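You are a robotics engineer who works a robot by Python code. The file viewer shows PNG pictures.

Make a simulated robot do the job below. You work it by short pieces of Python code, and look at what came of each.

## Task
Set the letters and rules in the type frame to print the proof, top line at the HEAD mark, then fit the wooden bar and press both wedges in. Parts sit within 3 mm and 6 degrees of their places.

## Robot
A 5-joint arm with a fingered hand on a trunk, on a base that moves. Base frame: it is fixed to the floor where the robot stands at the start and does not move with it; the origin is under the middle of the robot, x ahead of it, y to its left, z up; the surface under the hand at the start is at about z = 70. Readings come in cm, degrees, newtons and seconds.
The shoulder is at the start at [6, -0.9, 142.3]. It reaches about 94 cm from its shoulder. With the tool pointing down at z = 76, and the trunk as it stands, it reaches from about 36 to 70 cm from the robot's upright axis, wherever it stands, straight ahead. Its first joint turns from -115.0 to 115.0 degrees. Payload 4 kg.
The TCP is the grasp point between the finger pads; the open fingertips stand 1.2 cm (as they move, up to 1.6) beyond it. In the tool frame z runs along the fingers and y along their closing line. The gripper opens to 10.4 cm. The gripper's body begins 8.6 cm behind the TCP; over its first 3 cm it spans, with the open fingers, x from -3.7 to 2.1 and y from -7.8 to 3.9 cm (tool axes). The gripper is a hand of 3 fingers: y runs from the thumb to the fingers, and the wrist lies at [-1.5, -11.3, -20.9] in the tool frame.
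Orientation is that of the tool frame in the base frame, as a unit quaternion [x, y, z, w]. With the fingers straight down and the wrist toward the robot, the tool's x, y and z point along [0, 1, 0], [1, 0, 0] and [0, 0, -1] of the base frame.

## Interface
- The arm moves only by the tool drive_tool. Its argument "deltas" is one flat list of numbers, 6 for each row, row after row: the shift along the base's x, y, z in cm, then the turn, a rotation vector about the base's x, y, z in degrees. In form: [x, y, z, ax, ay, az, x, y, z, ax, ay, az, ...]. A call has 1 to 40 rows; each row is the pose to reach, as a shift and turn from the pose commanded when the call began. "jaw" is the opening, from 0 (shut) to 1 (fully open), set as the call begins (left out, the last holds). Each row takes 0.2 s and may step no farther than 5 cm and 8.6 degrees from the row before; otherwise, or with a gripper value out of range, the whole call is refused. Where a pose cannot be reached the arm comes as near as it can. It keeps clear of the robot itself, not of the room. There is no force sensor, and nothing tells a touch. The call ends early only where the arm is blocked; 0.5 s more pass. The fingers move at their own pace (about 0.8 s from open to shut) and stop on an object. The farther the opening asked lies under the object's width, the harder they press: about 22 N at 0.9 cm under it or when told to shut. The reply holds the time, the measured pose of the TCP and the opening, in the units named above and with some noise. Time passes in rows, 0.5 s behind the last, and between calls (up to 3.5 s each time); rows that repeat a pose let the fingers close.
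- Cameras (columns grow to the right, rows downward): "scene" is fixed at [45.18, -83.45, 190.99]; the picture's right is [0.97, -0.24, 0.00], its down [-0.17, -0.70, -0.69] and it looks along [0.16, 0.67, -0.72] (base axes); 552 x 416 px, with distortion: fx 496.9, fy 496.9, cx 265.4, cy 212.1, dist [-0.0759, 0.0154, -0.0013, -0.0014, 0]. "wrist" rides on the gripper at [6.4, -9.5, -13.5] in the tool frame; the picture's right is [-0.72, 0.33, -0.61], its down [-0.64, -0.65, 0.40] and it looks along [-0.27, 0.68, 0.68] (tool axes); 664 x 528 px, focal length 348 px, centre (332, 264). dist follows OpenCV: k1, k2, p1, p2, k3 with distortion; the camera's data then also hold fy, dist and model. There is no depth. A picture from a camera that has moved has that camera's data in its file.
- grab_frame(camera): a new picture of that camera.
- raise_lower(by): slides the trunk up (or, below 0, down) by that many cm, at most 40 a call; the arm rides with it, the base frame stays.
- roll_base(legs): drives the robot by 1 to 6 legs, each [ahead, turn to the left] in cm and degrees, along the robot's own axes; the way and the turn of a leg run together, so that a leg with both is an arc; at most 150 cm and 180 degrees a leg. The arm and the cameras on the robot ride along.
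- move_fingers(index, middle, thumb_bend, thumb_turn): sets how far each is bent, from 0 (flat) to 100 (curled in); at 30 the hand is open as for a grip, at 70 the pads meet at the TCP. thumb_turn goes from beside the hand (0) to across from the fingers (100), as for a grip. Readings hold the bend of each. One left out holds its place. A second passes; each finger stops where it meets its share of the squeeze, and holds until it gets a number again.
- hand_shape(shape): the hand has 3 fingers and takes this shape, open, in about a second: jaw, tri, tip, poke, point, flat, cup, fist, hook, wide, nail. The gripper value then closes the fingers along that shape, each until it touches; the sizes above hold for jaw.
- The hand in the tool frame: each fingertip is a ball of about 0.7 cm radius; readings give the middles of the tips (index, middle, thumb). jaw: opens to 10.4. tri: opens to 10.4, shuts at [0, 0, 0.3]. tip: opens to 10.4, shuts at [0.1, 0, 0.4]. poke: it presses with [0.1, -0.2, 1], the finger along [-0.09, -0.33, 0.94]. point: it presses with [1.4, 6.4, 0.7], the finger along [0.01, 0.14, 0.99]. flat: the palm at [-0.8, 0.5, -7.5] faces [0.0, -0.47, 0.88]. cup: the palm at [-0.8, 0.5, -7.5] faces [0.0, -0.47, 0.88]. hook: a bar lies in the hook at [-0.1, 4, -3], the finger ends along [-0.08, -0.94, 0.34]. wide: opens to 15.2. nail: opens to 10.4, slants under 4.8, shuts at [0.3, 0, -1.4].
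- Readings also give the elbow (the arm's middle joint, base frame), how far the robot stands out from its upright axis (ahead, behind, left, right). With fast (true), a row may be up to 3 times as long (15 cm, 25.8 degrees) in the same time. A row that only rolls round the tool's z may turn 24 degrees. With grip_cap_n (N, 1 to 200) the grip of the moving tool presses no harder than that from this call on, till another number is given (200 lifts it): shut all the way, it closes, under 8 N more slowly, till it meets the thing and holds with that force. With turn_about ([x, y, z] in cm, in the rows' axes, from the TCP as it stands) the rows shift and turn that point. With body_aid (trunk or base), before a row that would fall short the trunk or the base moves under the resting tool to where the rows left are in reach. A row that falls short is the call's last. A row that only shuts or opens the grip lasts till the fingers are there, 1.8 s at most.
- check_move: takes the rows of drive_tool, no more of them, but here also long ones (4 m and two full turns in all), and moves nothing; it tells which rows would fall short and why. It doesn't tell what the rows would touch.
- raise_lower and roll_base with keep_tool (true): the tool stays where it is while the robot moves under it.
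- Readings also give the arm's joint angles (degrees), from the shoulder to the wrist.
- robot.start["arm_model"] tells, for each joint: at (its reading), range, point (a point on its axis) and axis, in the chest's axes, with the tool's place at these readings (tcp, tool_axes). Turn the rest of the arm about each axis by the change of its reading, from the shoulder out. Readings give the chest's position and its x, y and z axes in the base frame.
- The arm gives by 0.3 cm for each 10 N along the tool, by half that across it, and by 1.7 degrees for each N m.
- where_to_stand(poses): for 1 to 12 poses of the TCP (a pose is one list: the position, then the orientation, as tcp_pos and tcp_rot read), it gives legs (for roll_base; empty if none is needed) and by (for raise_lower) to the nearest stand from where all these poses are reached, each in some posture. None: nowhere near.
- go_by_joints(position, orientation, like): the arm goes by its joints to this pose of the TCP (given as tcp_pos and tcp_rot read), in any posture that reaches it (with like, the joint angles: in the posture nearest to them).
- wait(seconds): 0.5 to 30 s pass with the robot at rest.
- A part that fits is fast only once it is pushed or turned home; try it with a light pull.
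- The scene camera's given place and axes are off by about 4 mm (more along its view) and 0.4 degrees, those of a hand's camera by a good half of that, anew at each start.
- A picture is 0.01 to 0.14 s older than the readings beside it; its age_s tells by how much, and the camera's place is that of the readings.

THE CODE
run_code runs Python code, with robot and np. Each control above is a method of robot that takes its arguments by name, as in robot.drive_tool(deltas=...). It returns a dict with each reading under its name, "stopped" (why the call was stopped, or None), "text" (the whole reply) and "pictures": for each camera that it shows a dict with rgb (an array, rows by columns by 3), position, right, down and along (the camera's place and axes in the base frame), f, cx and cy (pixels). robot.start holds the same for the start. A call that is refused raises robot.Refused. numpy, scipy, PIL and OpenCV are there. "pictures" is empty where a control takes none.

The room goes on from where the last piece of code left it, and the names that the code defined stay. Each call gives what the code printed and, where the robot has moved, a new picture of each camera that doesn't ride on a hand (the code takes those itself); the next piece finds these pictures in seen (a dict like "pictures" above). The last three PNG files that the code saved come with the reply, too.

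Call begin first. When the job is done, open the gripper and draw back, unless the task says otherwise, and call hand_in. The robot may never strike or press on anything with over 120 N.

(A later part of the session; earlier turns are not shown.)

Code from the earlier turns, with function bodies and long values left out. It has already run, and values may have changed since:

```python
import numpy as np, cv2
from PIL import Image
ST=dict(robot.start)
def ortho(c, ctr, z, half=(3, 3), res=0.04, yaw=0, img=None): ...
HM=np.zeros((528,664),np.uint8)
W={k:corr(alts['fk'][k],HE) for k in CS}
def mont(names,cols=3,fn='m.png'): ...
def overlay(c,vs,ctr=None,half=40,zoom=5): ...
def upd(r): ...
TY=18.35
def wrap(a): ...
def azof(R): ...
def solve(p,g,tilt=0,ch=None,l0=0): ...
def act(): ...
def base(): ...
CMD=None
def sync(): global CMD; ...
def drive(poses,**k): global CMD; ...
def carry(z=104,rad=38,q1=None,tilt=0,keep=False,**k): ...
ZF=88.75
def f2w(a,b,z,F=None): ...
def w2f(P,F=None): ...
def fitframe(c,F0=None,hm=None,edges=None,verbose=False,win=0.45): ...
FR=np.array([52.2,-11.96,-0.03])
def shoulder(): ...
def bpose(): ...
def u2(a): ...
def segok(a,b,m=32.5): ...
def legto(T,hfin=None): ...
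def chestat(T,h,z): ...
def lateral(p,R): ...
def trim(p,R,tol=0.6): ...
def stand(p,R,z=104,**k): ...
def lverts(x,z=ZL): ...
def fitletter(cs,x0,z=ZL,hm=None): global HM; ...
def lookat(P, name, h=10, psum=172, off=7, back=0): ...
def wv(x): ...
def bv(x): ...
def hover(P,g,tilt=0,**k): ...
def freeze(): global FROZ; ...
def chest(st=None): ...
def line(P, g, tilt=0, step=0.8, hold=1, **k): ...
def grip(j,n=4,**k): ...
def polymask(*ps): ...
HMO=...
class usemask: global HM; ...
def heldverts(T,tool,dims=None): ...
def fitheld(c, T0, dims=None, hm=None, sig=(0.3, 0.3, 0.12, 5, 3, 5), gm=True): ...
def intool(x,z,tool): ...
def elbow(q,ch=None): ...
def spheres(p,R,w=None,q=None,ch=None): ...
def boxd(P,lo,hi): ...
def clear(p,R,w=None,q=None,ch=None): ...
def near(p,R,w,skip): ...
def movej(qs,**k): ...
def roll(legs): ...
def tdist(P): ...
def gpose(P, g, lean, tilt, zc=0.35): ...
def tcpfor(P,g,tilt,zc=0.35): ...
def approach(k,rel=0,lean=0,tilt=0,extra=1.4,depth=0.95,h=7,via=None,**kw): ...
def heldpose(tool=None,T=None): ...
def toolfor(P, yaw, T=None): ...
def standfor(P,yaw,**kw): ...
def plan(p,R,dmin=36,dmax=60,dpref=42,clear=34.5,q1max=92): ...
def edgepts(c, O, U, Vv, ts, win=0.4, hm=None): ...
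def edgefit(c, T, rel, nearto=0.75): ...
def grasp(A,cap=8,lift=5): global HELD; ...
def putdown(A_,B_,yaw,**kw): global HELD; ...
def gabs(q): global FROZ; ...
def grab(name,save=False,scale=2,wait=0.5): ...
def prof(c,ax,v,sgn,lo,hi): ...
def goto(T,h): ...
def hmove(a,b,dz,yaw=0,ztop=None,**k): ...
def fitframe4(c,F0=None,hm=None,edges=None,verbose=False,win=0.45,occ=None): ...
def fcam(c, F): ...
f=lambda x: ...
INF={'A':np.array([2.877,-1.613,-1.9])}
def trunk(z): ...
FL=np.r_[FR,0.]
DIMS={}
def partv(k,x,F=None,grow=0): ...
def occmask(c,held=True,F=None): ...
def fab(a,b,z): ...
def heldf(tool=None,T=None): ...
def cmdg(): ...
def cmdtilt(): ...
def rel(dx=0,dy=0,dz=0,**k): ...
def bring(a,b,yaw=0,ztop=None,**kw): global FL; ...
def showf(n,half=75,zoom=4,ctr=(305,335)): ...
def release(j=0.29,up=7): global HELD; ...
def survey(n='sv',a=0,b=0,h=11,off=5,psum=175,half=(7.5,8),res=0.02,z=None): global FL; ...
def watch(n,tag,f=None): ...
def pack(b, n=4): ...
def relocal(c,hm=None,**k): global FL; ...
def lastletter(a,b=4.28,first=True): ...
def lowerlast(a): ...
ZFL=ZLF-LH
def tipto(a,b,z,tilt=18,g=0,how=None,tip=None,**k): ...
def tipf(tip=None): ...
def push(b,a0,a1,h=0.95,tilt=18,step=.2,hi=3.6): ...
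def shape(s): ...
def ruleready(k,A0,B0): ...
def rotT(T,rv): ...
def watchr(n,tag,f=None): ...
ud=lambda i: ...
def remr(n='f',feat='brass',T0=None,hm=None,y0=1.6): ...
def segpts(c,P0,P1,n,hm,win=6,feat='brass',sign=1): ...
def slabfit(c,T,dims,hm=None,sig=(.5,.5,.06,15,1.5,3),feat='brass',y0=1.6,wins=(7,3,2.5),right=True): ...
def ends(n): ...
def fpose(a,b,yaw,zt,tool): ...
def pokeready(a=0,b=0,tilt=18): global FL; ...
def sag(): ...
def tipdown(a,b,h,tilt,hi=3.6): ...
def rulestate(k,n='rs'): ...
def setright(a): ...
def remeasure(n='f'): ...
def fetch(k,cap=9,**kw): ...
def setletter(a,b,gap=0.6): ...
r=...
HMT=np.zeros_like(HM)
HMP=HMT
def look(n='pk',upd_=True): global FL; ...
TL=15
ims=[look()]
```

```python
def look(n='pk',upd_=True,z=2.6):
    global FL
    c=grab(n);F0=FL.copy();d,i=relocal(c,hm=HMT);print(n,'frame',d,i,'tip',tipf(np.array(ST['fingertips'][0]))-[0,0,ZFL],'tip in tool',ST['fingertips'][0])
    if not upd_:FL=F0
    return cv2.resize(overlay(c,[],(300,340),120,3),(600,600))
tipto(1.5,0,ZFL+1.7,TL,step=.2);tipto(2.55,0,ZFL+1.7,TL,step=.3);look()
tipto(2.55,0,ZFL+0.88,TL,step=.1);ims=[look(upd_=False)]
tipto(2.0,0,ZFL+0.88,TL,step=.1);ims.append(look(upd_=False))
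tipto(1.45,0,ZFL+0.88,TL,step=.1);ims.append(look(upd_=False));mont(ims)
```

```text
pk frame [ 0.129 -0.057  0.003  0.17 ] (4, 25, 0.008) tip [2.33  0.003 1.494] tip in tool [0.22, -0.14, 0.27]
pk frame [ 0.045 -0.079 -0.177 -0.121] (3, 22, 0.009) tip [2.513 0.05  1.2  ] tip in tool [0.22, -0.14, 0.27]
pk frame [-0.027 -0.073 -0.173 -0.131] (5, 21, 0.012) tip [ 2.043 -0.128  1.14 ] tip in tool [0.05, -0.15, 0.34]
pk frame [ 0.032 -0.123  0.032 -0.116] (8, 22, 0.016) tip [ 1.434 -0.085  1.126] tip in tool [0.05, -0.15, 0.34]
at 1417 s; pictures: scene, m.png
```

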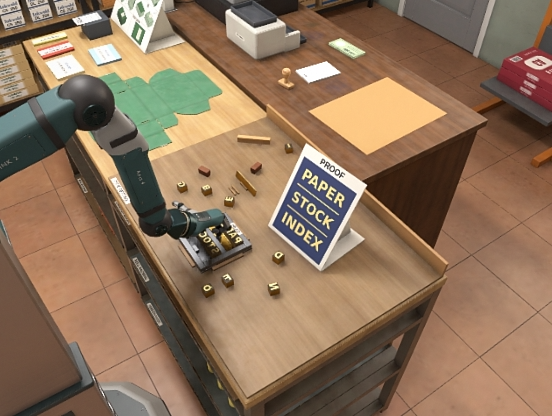

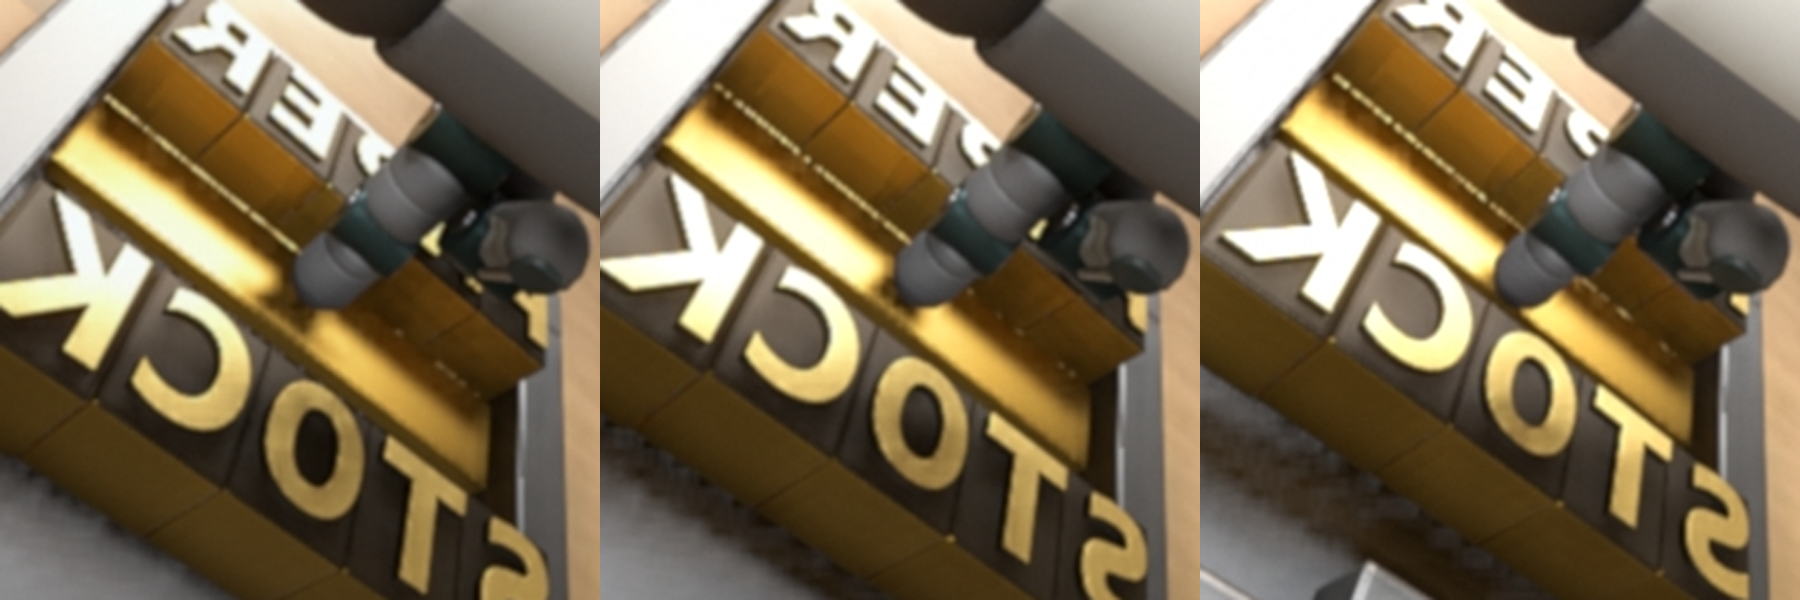

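```python
tipto(1.5,0,ZFL+1.8,TL,step=.2);tipto(2.4,0,ZFL+1.8,TL,step=.3);look()
tipto(2.4,0,ZFL+1.2,TL,step=.2);look()
tipto(2.3,0,ZFL+0.3,TL,step=.12);ims=[look(upd_=False)];print(sag())
tipto(1.7,0,ZFL+0.3,TL,step=.1);ims.append(look(upd_=False));print(sag())
tipto(1.1,0,ZFL+0.3,TL,step=.1);ims.append(look(upd_=False));print(sag());mont(ims)
```

```text
pk frame [ 0.074 -0.111 -0.128 -0.037] (3, 25, 0.008) tip [ 2.342 -0.091  1.967] tip in tool [0.05, -0.15, 0.34]
pk frame [ 0.008 -0.166 -0.169 -0.011] (4, 22, 0.008) tip [ 2.353 -0.093  1.133] tip in tool [0.05, -0.15, 0.34]
note: pk reading - command [ 0.287 -0.021  0.656] [0.028 0.068 0.713]
frame reading rejected [-0.214 -0.196 -0.134 -0.589] (4, 16, 0.009)
pk frame [ 0.008 -0.166 -0.169 -0.011] None tip [2.068 0.07  0.393] tip in tool [0.27, -0.23, 0.18]
[ 0.287 -0.021  0.656]
note: pk reading - command [ 0.612 -0.022  0.661] [0.523 0.005 0.713]
pk frame [ 0.035 -0.274 -0.306  0.   ] (3, 13, 0.017) tip [1.713 0.183 0.289] tip in tool [0.27, 0.01, 0.34]
[ 0.612 -0.022  0.661]
note: pk reading - command [ 0.375 -0.02   0.672] [0.197 0.068 0.723]
pk frame [ 0.003 -0.315 -0.057  0.   ] (4, 14, 0.015) tip [1.692 0.028 0.302] tip in tool [0.08, 0.54, 0.47]
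[ 0.375 -0.02   0.672]
at 1429 s; pictures: scene, m.png
```

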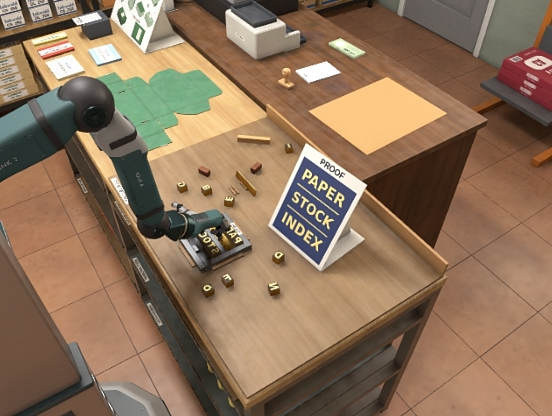

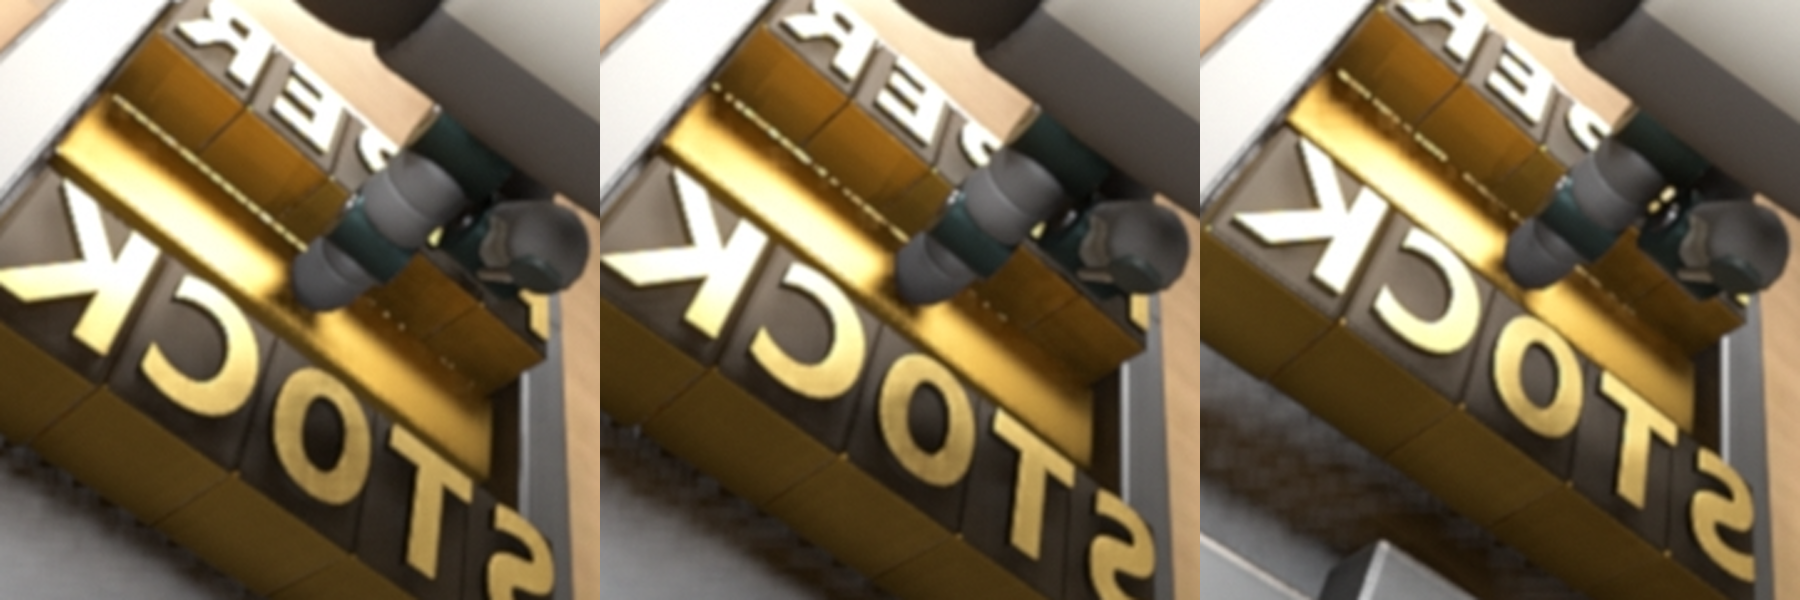

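```python
FL=np.r_[FR,0]+[.03,-.12,-.1,-.03]
rel(dx=.5,dz=1.2,step=.2);tipto(1.7,0,ZFL+4,TL,step=.5);print(ST['fingertips'])
TL=8
tipto(7.05,-.1,ZFL+4,TL,step=1);ims=[look()];print(clear(*CMD))
TIP=np.array(ST['fingertips'][0])*.5+np.array([.2,-.03,.33])*.5
tipto(7.05,-.1,ZF+1.3,TL,step=.3);look();tipto(7.05,-.1,ZF+.68,TL,step=.15);look(upd_=False)
tipto(6.3,-.1,ZF+.68,TL,step=.1);ims.append(look(upd_=False));print(sag());mont(ims,2)
```

```text
[[0.26, 0.4, 0.37], [-0.88, -0.43, -4.72], [10.64, -4.53, -8.92]]
pk frame [ 0.033 -0.096 -0.049  0.022] (18, 20, 0.009) tip [ 7.38  -0.18   3.944] tip in tool [0.15, 0.3, 0.38]
{'card': 3.76, 'lip': 28.16}
pk frame [ 0.015 -0.167 -0.058  0.063] (13, 21, 0.008) tip [ 7.236 -0.052  2.527] tip in tool [0.15, 0.3, 0.38]
pk frame [-0.021 -0.095 -0.055  0.052] (13, 20, 0.008) tip [ 7.068 -0.098  1.984] tip in tool [0.25, 0.12, 0.33]
pk frame [-0.028 -0.138 -0.04   0.092] (6, 23, 0.013) tip [ 5.851 -0.056  2.008] tip in tool [0.25, -0.34, 0.2]
[ 0.139 -0.07  -0.04 ]
at 1441 s; pictures: scene, m.png
```

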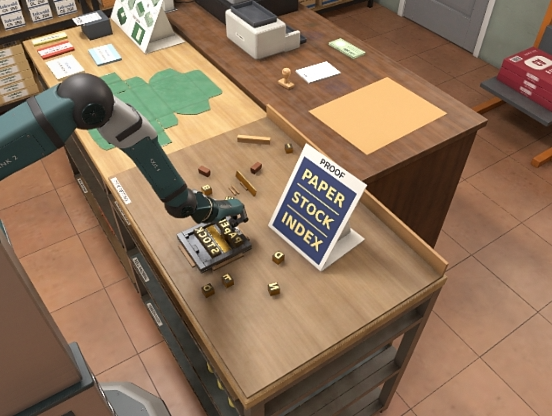

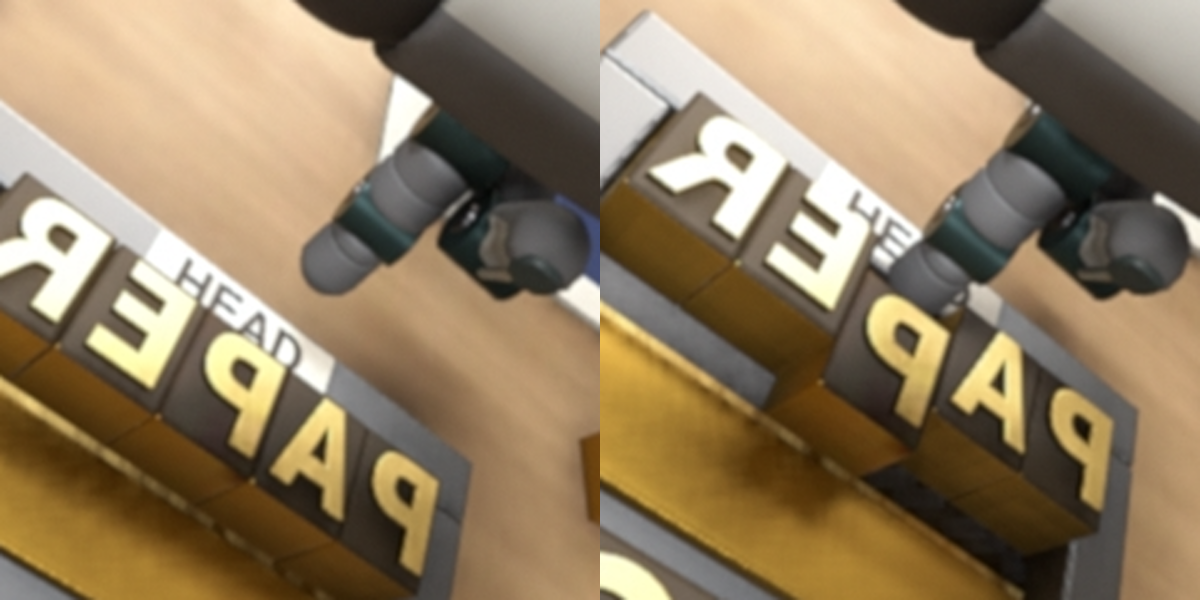

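```python
def fixtip():
    global TIP
    TIP=np.array(ST['fingertips'][0])
fixtip();tipto(5.3,-.1,ZF+.55,TL,step=.1);look(upd_=False);fixtip()
tipto(4.95,-.1,ZF+.5,TL,step=.1);ims=[look(upd_=False)]
rel(dx=.2,dz=.3,step=.15);rel(dz=1.6,step=.4);fixtip()
TL=15;tipto(0.6,-.1,ZFL+4,TL,step=.8);ims.append(look());mont(ims,2)
```

```text
frame reading rejected [ 0.012 -0.152  0.026  0.037] (1, 24, 0.018)
pk frame [ 0.015 -0.167 -0.058  0.063] None tip [ 5.3  -0.1   1.82] tip in tool [0.25, -0.34, 0.2]
frame reading rejected [-0.044 -0.097 -0.009  0.002] (1, 23, 0.019)
pk frame [ 0.015 -0.167 -0.058  0.063] None tip [ 4.95 -0.1   1.77] tip in tool [0.25, -0.34, 0.2]
pk frame [ 0.003 -0.157  0.101  0.149] (9, 35, 0.014) tip [0.759 0.028 3.942] tip in tool [0.39, -0.19, 0.21]
at 1449 s; pictures: scene, m.png
```

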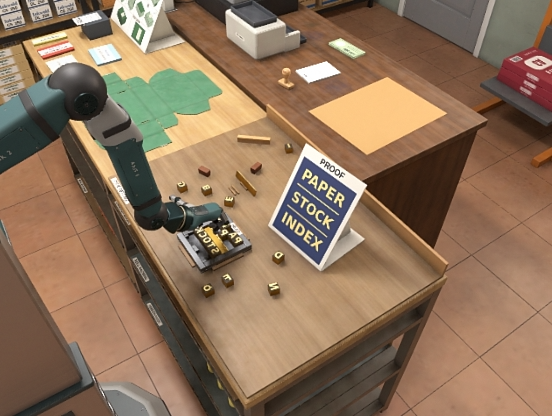

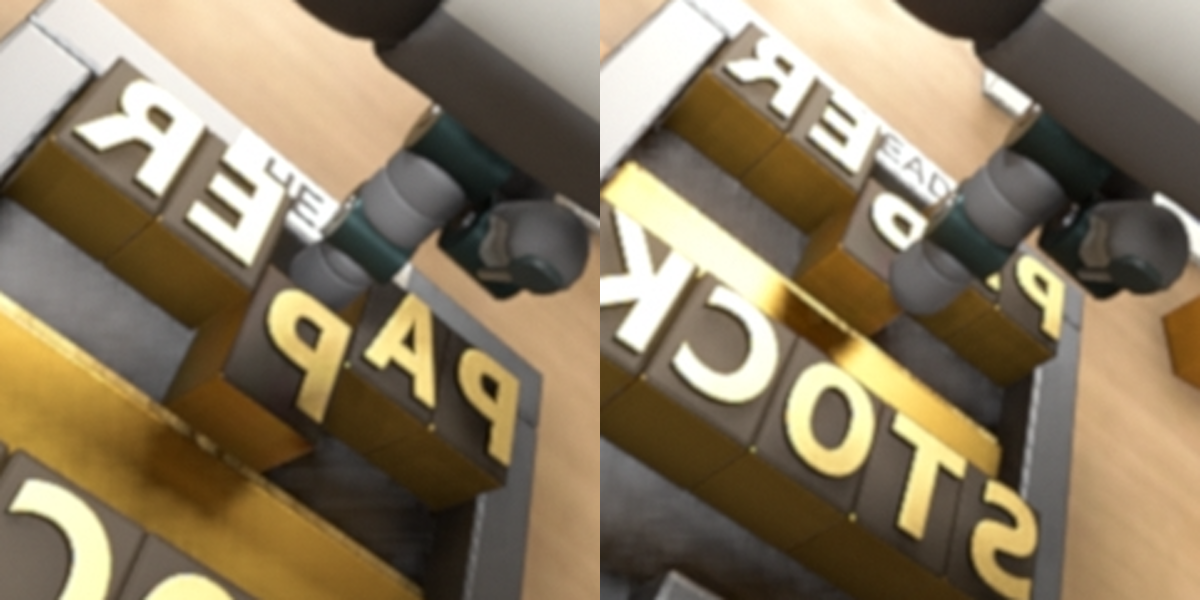

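```python
fixtip();tipdown(0.5,-.1,1.5,TL);look(upd_=False);fixtip()
tipto(2.95,-.1,ZFL+1.42,TL,step=.15);im=look(upd_=False);fixtip()
tipto(2.5,-.1,ZFL+1.5,TL,step=.2);tipto(2.5,-.1,ZFL+5,TL,step=.6)
DIMS['R1']=(2.4,11.0,0.5,ZFL+.5);INF['R1']=np.array([.55,0,0.])
HMO0=HMO;HMO=HMT
Image.fromarray(survey(b=0,a=1,z=ZFL+.5,off=3)).save('a.png');mont([im,cv2.resize(W['sv']['rgb'],(755,600))[:,:600]],2)
```

```text
pk frame [-0.03  -0.199  0.309  0.095] (14, 29, 0.018) tip [ 0.643 -0.201  1.451] tip in tool [0.25, -0.11, 0.34]
pk frame [-0.055 -0.072 -0.039  0.049] (2, 24, 0.009) tip [ 2.855 -0.157  1.665] tip in tool [0.27, -0.22, 0.16]
frame [ 0.018 -0.096  0.116  0.095] (26, 27, 0.015)
at 1462 s; pictures: scene, a.png, m.png
```

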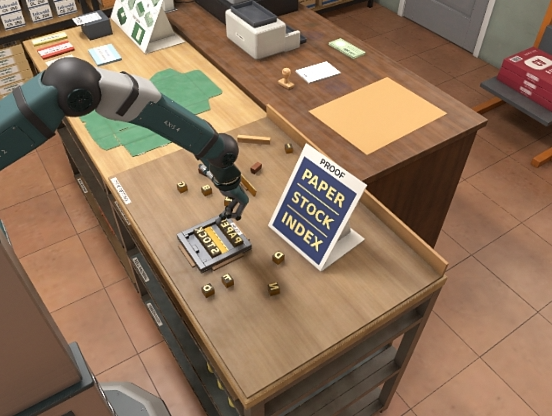

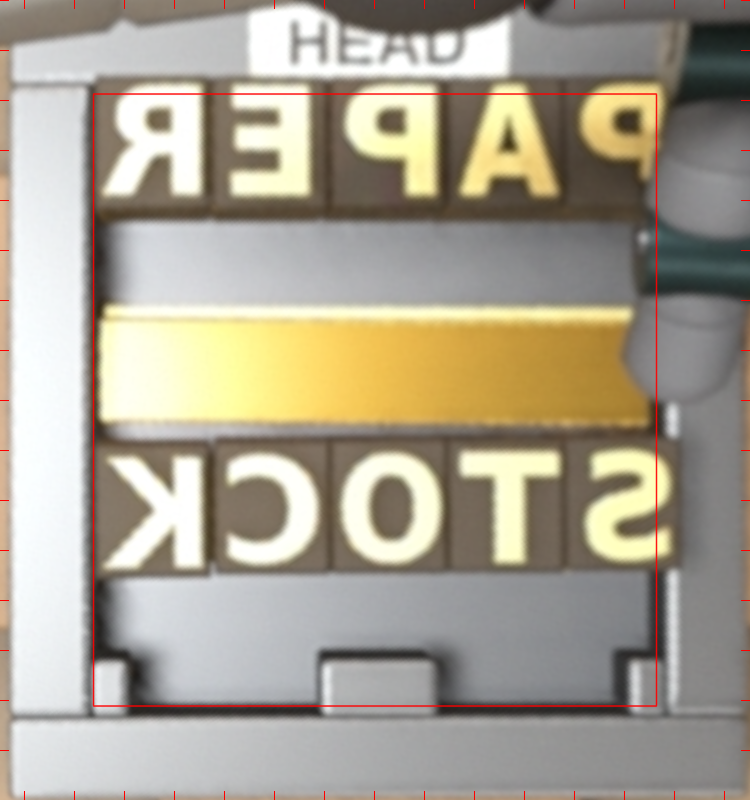

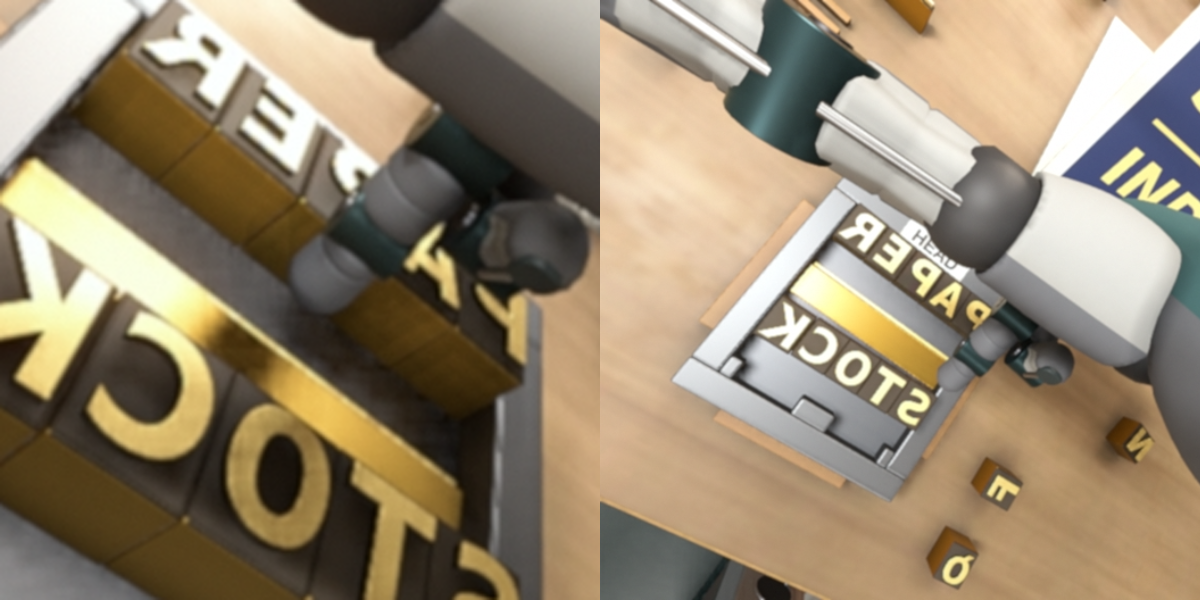

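```python
TL=19;fixtip();tipto(2.72,0,ZFL+5,TL,how=hover);look();fixtip();print(TIP)
tipto(2.72,0,ZFL+3.2,TL,step=.4);look();fixtip()
tipdown(2.72,0,1.4,TL,hi=3.0);look();fixtip()
tipto(2.66,0,ZFL+.7,TL,step=.12);ims=[look(upd_=False)];print(sag())
TIP=np.array([TIP[0],max(TIP[1],0.05),.33])
tipto(2.05,0,ZFL+.7,TL,step=.1);ims.append(look(upd_=False));print(sag())
tipto(1.75,0,ZFL+1.35,TL,step=.1);ims.append(look(upd_=False));print(sag());mont(ims)
```

```text
frame reading rejected [ 0.198 -0.131 -0.029 -0.031] (1, 30, 0.014)
pk frame [ 0.018 -0.096  0.116  0.095] None tip [ 2.72 -0.    5.  ] tip in tool [0.35, -0.12, 0.28]
[ 0.35 -0.12  0.28]
pk frame [ 0.004 -0.145 -0.11  -0.071] (2, 23, 0.01) tip [2.734 0.059 3.366] tip in tool [0.35, -0.12, 0.28]
pk frame [ 0.118 -0.134  0.184 -0.054] (4, 21, 0.008) tip [ 2.606 -0.024  1.383] tip in tool [0.35, -0.12, 0.28]
pk frame [-0.019 -0.183  0.011 -0.048] (3, 21, 0.013) tip [2.797 0.057 0.694] tip in tool [0.35, -0.12, 0.28]
[ 0.101 -0.005  0.037]
pk frame [ 0.057 -0.15   0.321 -0.038] (8, 22, 0.016) tip [ 2.111 -0.079  0.685] tip in tool [0.26, 0.05, 0.33]
[ 0.005 -0.004 -0.004]
pk frame [ 0.065 -0.048  0.319 -0.054] (8, 22, 0.015) tip [ 1.192 -0.138  1.341] tip in tool [0.3, -0.53, 0.14]
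[ 0.02  -0.101  0.021]
at 1478 s; pictures: scene, m.png
```

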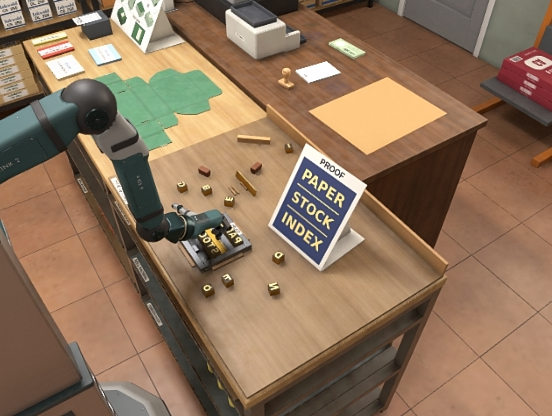

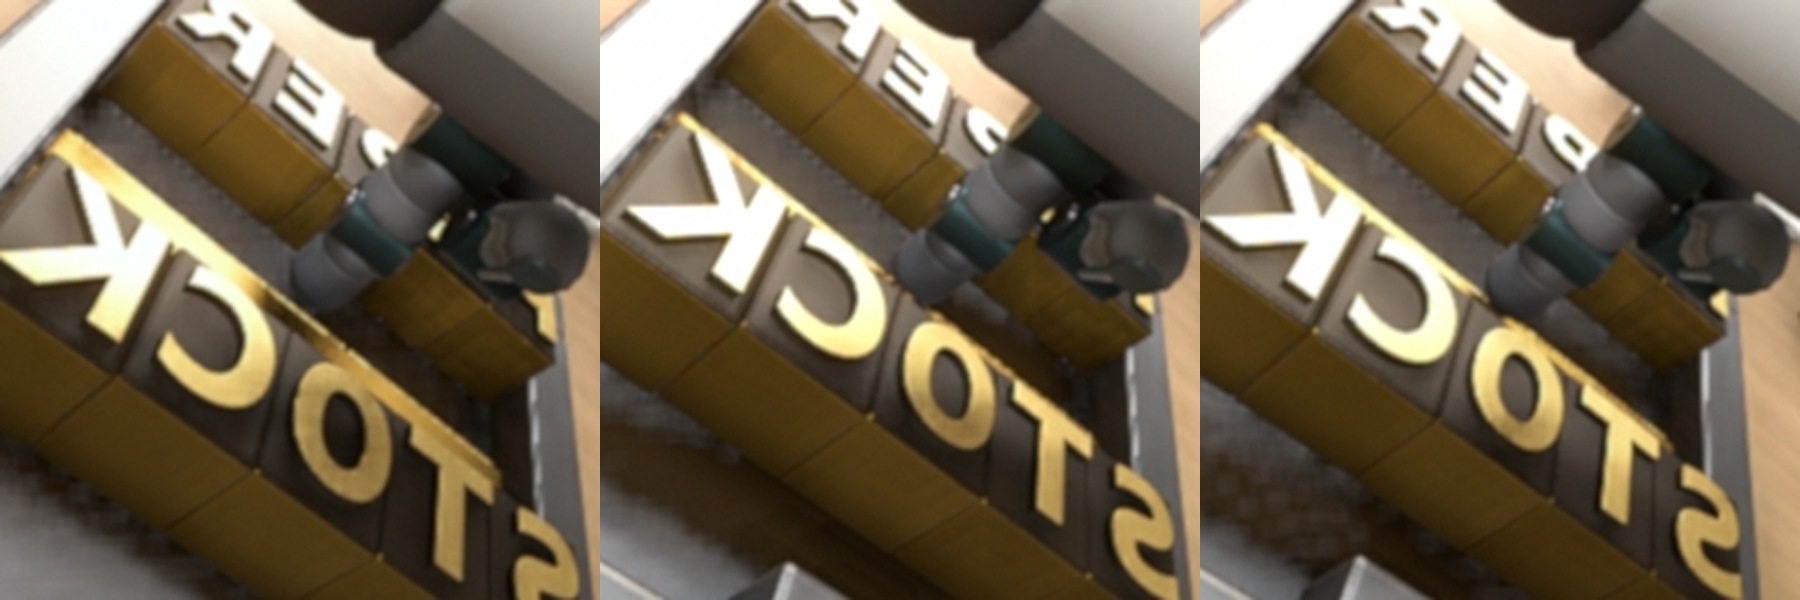

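```python
rel(dx=.3,dz=.5,step=.2);rel(dz=3.5,step=.6)
im=survey(b=0,a=1,z=ZFL+.5,off=3,res=.025)
carry(104,47);shape('nail');r=grip(.3,n=6);print(r['fingertips'],r['bend'])
for i in range(4):r=upd(robot.move_fingers(thumb_bend=0,thumb_turn=0))
r=upd(robot.wait(seconds=1.5));print(r['fingertips'],r['bend']);c=grab('n0')
mont([cv2.resize(im,(600,640)),cv2.resize(overlay(c,[],(365,290),55,6),(640,640))],2)
```

```text
frame [ 0.067 -0.094 -0.101  0.086] (26, 27, 0.015)
nail [[0.01, 5.95, 0.18], [-0.88, -0.43, -4.72], [-0.02, -6.07, 0.2]] [30.0, 93.0, 21.0, 97.0]
[[0.2, 2.27, -1.42], [-0.88, -0.43, -4.72], [0.24, -2.4, -1.5]] [70.0, 93.0, 50.0, 100.0]
[[0.2, 2.27, -1.42], [-0.88, -0.43, -4.72], [3.93, -7.89, -1.4]] [70.0, 93.0, 0.0, 76.0]
at 1500 s; pictures: scene, m.png
```

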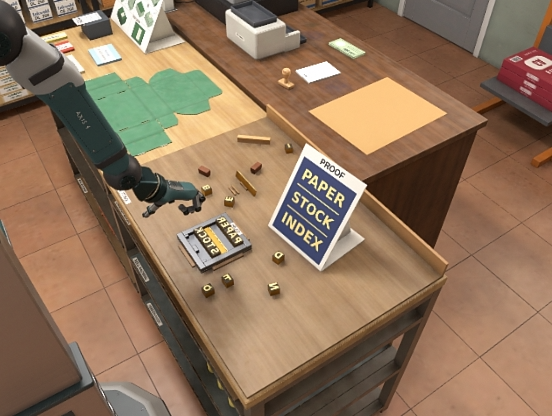

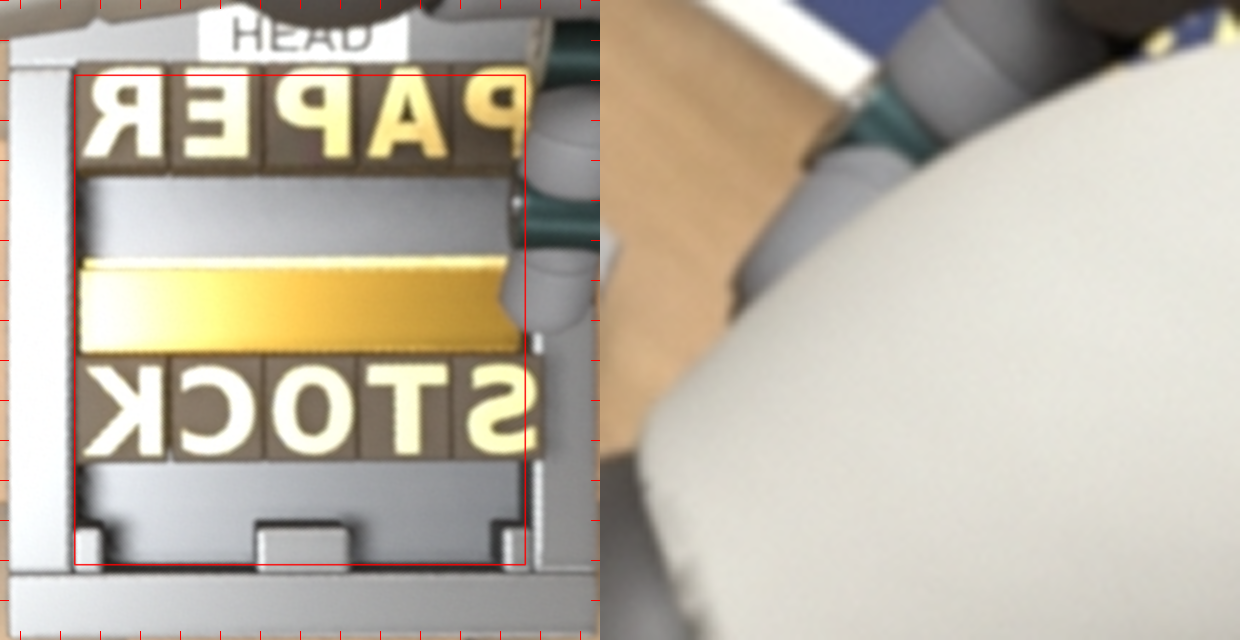

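```python
def pokeaside():
    carry(104,47);shape('jaw');shape('poke')
    for b,t in((30,55),(10,25),(0,0),(0,0),(0,0)):r=upd(robot.move_fingers(thumb_bend=b,thumb_turn=t))
    for i in range(4):
        r=upd(robot.wait(seconds=1.5))
        if r['fingertips'][2][2]<-7.5:break
        upd(robot.move_fingers(thumb_bend=0,thumb_turn=0))
    print(r['fingertips'],r['bend']);assert r['fingertips'][2][2]<-7;fixtip()
pokeaside()
INF['R1']=np.array([.4,0,0.]);TL=19
tipto(2.6,0,100,TL,how=hover);tipto(2.6,0,ZFL+4,TL,how=hover);look();fixtip()
tipdown(2.6,0,1.3,TL,hi=3.4);look();fixtip()
tipto(2.5,0,ZFL+.62,TL,step=.12)
ims=[]
for a in(1.7,1.0,0.4):
    tipto(a,0,ZFL+.6,TL,step=.1);ims.append(look(upd_=False));print(sag())
mont(ims)
```

```text
jaw [[0.63, 5.62, 0.29], [-1.15, 5.89, 0.41], [-0.08, -5.96, 0.16]] [31.0, 30.0, 33.0, 97.0]
poke [[0.23, -0.01, 0.28], [-0.9, -0.41, -4.77], [0.59, -0.29, -4.04]] [71.0, 93.0, 100.0, 100.0]
[[0.26, -0.05, 0.36], [-0.9, -0.41, -4.77], [9.38, -5.94, -5.32]] [71.0, 93.0, 7.0, 26.0]
Traceback (most recent call last):
  File "code92", line 10, in <module>
    pokeaside()
    ~~~~~~~~~^^
  File "code92", line 9, in pokeaside
    print(r['fingertips'],r['bend']);assert r['fingertips'][2][2]<-7;fixtip()
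                                            ^^^^^^^^^^^^^^^^^^^^^^^^
AssertionError
at 1529 s; pictures: scene
```

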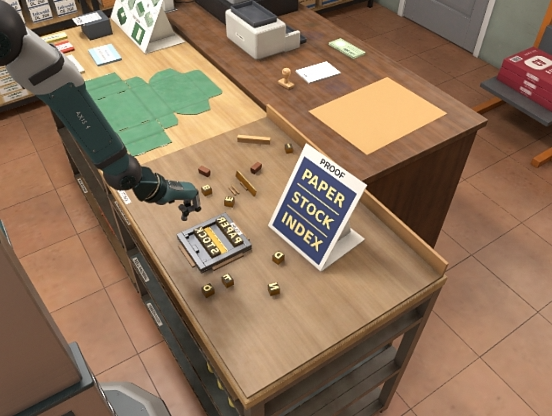

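```python
def thumbaside():
    for b,t in((10,25),(0,12),(40,0),(0,0),(20,5),(0,0)):
        for i in range(2):r=upd(robot.move_fingers(thumb_bend=b,thumb_turn=t))
        r=upd(robot.wait(seconds=1))
        if r['fingertips'][2][2]<-7.2 and b==0:break
    print(r['fingertips'],r['bend']);assert r['fingertips'][2][2]<-7;fixtip()
thumbaside()
INF['R1']=np.array([.4,0,0.]);TL=19
tipto(2.6,0,100,TL,how=hover);tipto(2.6,0,ZFL+4,TL,how=hover);look();fixtip()
tipdown(2.6,0,1.3,TL,hi=3.4);look();fixtip()
tipto(2.5,0,ZFL+.62,TL,step=.12)
ims=[]
for a in(1.7,1.0,0.4):
    tipto(a,0,ZFL+.6,TL,step=.1);ims.append(look(upd_=False));print(sag())
mont(ims)
```

```text
[[0.26, -0.05, 0.36], [-0.9, -0.41, -4.77], [10.44, -4.83, -7.29]] [71.0, 93.0, 11.0, 11.0]
pk frame [ 0.014 -0.135  0.034 -0.006] (2, 31, 0.012) tip [2.653 0.035 4.092] tip in tool [0.26, -0.05, 0.36]
pk frame [-0.011 -0.146 -0.253 -0.091] (4, 20, 0.017) tip [2.625 0.024 1.385] tip in tool [0.26, -0.05, 0.36]
pk frame [-0.036 -0.181 -0.098 -0.11 ] (9, 19, 0.02) tip [ 2.113 -0.048  0.753] tip in tool [0.18, 0.36, 0.36]
[0.08  0.043 0.105]
pk frame [ 0.121 -0.163  0.494 -0.076] (14, 22, 0.011) tip [1.272 0.033 0.734] tip in tool [0.29, 0.38, 0.35]
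[-0.12  -0.054  0.   ]
pk frame [ 0.07  -0.157  0.47  -0.057] (18, 19, 0.015) tip [ 0.808 -0.116  0.619] tip in tool [0.14, 0.43, 0.47]
[-0.089 -0.053 -0.016]
at 1552 s; pictures: scene, m.png
```

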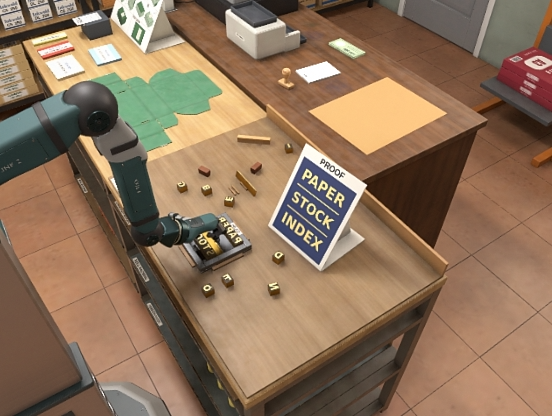

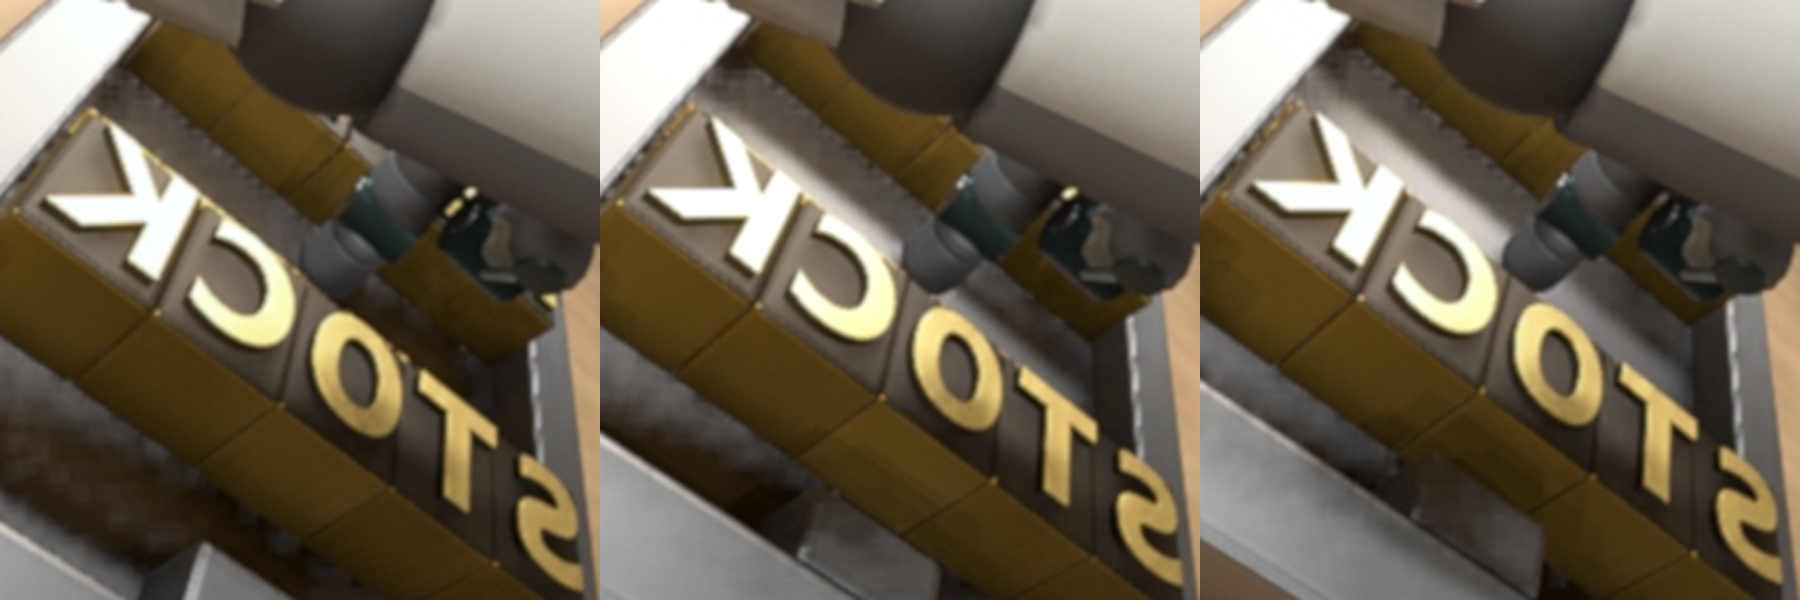

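```python
TIP=np.array([.2,.3,.38])
tipto(0.95,0,ZFL+.85,19,step=.15);TL=0
tipto(0.95,0,ZFL+.85,TL,step=.3);look();print(TIP,ST['fingertips'][0])
TIP=np.array([.2,.3,.38]);tipto(0.6,0,ZFL+.58,TL,step=.1);tipto(-0.15,0,ZFL+.5,TL,step=.1);ims=[look(upd_=False)];print(sag())
tipto(-0.3,0,ZFL+.95,TL,step=.08);ims.append(look(upd_=False));print(sag())
tipto(-0.42,0,ZFL+1.35,TL,step=.08);ims.append(look(upd_=False));print(sag());mont(ims)
```

```text
pk frame [ 0.024 -0.122  0.18  -0.031] (14, 27, 0.005) tip [ 0.765 -0.021  0.77 ] tip in tool [0.21, 0.15, 0.4]
[0.2  0.3  0.38] [0.21, 0.15, 0.4]
pk frame [-0.209 -0.168  0.276 -0.341] (19, 17, 0.01) tip [ 0.343 -0.066  0.69 ] tip in tool [0.09, 0.56, 0.5]
[0.211 0.081 0.329]
pk frame [ 0.    -0.167  0.221 -0.005] (20, 24, 0.008) tip [ 0.244 -0.037  0.824] tip in tool [0.12, 0.82, 0.48]
[0.034 0.082 0.062]
pk frame [ 0.021 -0.099  0.17   0.063] (21, 24, 0.009) tip [ 0.103 -0.105  1.156] tip in tool [0.12, 0.82, 0.48]
[-0.004 -0.018 -0.024]
at 1563 s; pictures: scene, m.png
```

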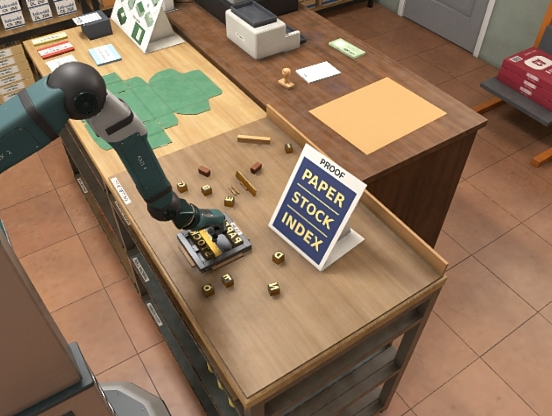

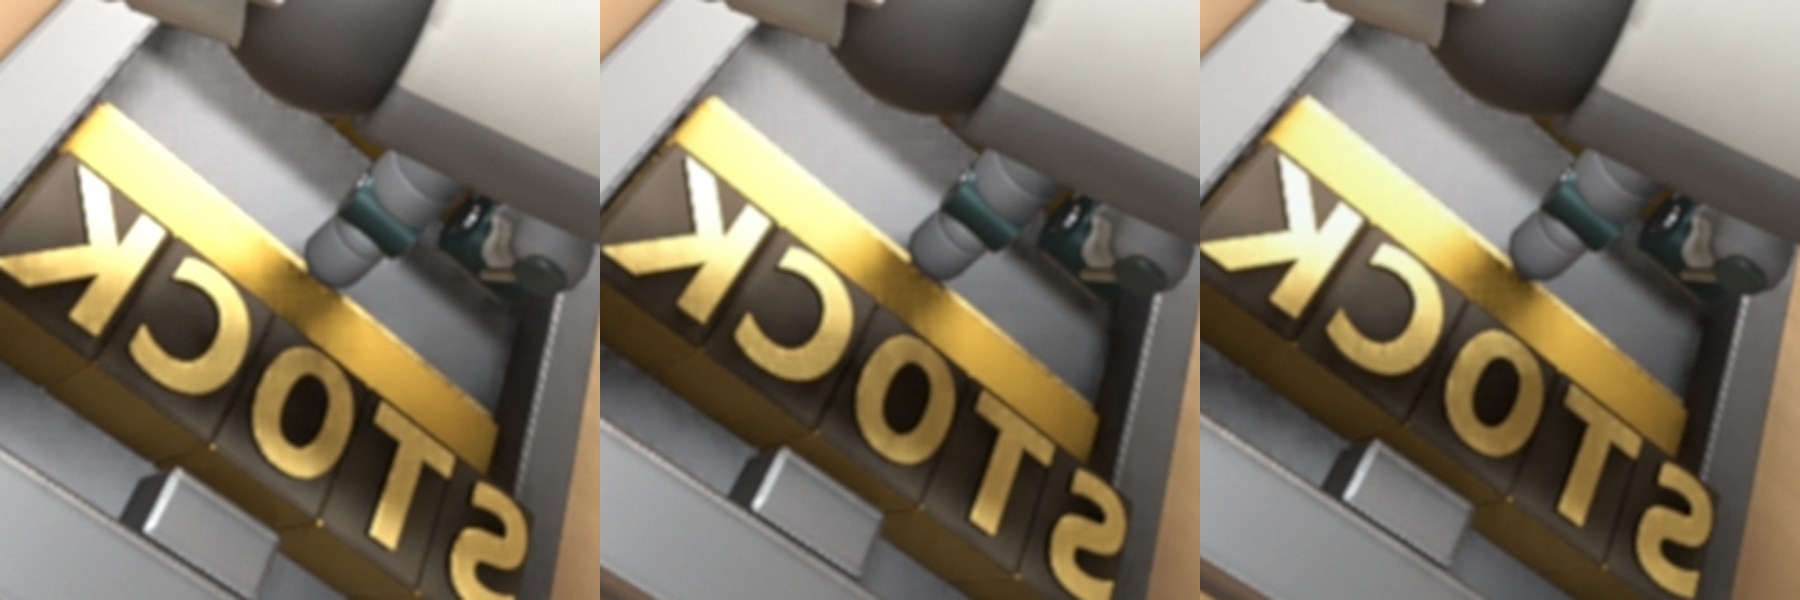

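```python
tipto(-0.65,0,ZFL+1.9,TL,step=.08);ims=[look(upd_=False)];print(sag())
tipto(-0.95,0,ZFL+2.3,TL,step=.08);ims.append(look(upd_=False));print(sag())
tipto(-1.3,0,ZFL+2.55,TL,step=.08);ims.append(look(upd_=False));print(sag());mont(ims)
```

```text
pk frame [-0.055 -0.12   0.213  0.111] (21, 25, 0.008) tip [-0.051 -0.083  1.658] tip in tool [0.12, 0.82, 0.48]
[ 0.096 -0.017 -0.053]
pk frame [ 0.037 -0.041  0.12   0.012] (23, 23, 0.011) tip [-0.443 -0.163  2.157] tip in tool [0.12, 0.82, 0.48]
[-0.001 -0.115  0.042]
pk frame [ 0.072 -0.13   0.152  0.077] (24, 24, 0.009) tip [-0.828 -0.074  2.342] tip in tool [0.12, 0.82, 0.48]
[-0.061 -0.012 -0.025]
at 1569 s; pictures: scene, m.png
```

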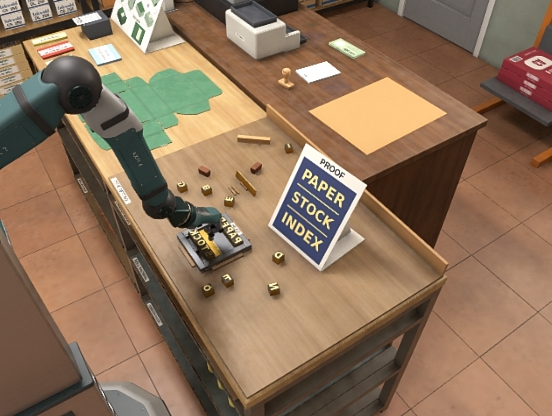

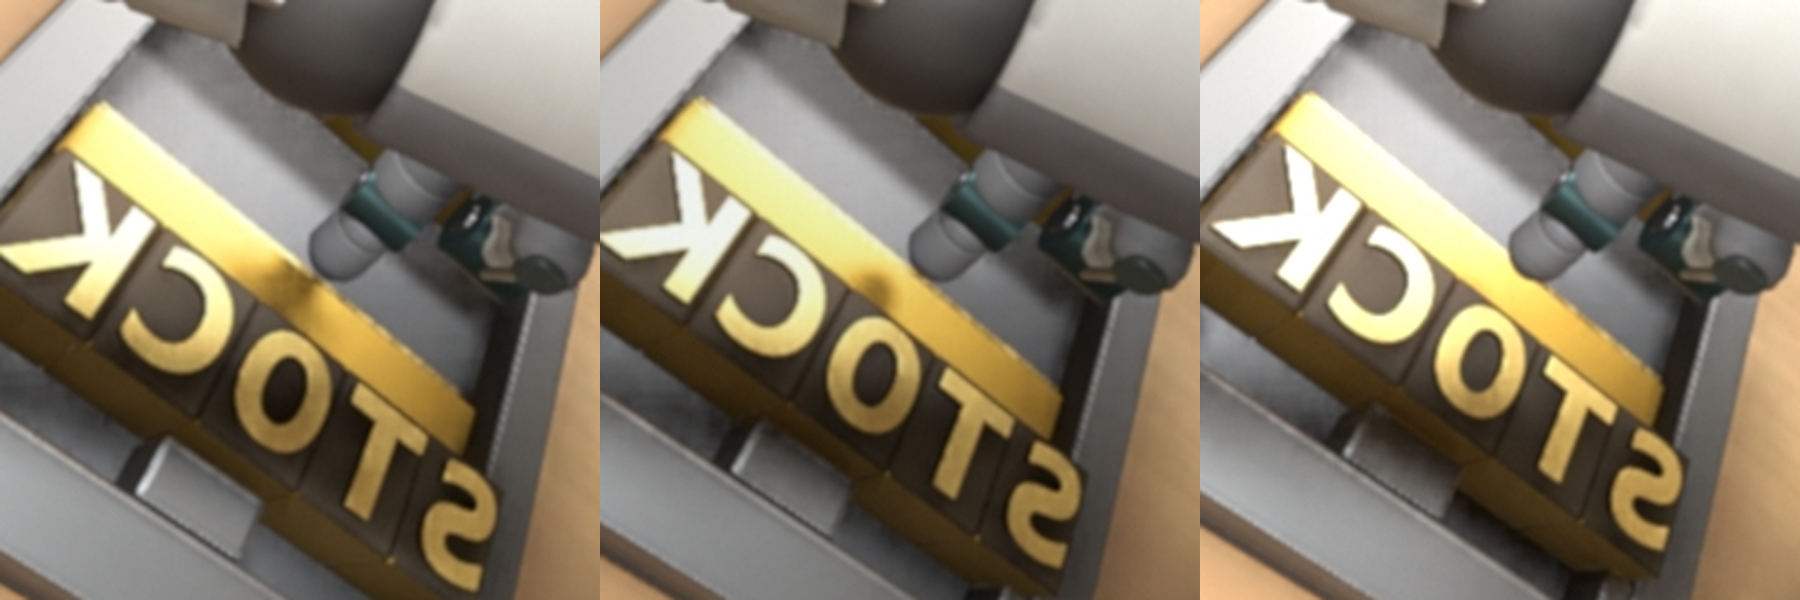

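```python
def edgez(n='pk'):
    # height of the rule's left end, seen against the frame: a top-down cut at floor level
    c=W[n];return cv2.resize(ortho(c,f2w(-1.2,2.6,0,FL),ZFL+.5+FL[3],(3.6,3.6),0.02,TY+FL[2]),(400,400))
def look2(n='pk'):
    global FL
    F0=FL.copy();im=look(n);e=edgez(n);FL=F0;return np.vstack([cv2.resize(im,(400,400)),e])
r=upd(robot.move_fingers(index=70));print(r['fingertips'][0],r['bend']);fixtip()
tipto(1.0,0,ZFL+2.3,TL,step=.4);look();fixtip();tipto(0.95,0,ZFL+.72,TL,step=.15);ims=[look2()]
tipto(0.15,0,ZFL+.66,TL,step=.1);ims.append(look2())
r=upd(robot.move_fingers(index=75));print(r['fingertips'][0],r['bend'],sag());ims.append(look2())
rel(dx=-.3,dz=.45,step=.08);print(ST['bend'],sag());ims.append(look2());mont(ims,4)
```

```text
[0.51, 1.59, 0.72] [58.0, 93.0, 3.0, 11.0]
pk frame [ 0.034 -0.172  0.265  0.033] (21, 26, 0.01) tip [0.181 0.095 2.616] tip in tool [0.55, 0.78, 0.34]
pk frame [ 0.036 -0.041  0.375 -0.081] (18, 18, 0.006) tip [ 0.847 -0.083  0.793] tip in tool [0.6, 0.68, 0.38]
pk frame [-0.168 -0.191  0.425 -0.14 ] (20, 24, 0.012) tip [0.443 0.056 0.733] tip in tool [0.59, 0.87, 0.44]
[0.59, 0.56, 0.26] [71.0, 93.0, 2.0, 11.0] [0.172 0.079 0.114]
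pk frame [-0.198 -0.182  0.419 -0.075] (20, 23, 0.01) tip [0.163 0.05  0.848] tip in tool [0.59, 0.56, 0.26]
[71.0, 93.0, 2.0, 11.0] [0.098 0.082 0.036]
pk frame [ 0.016 -0.17   0.271  0.057] (22, 22, 0.009) tip [-1.002  0.045  1.356] tip in tool [0.59, -0.09, 0.07]
at 1582 s; pictures: scene, m.png
```

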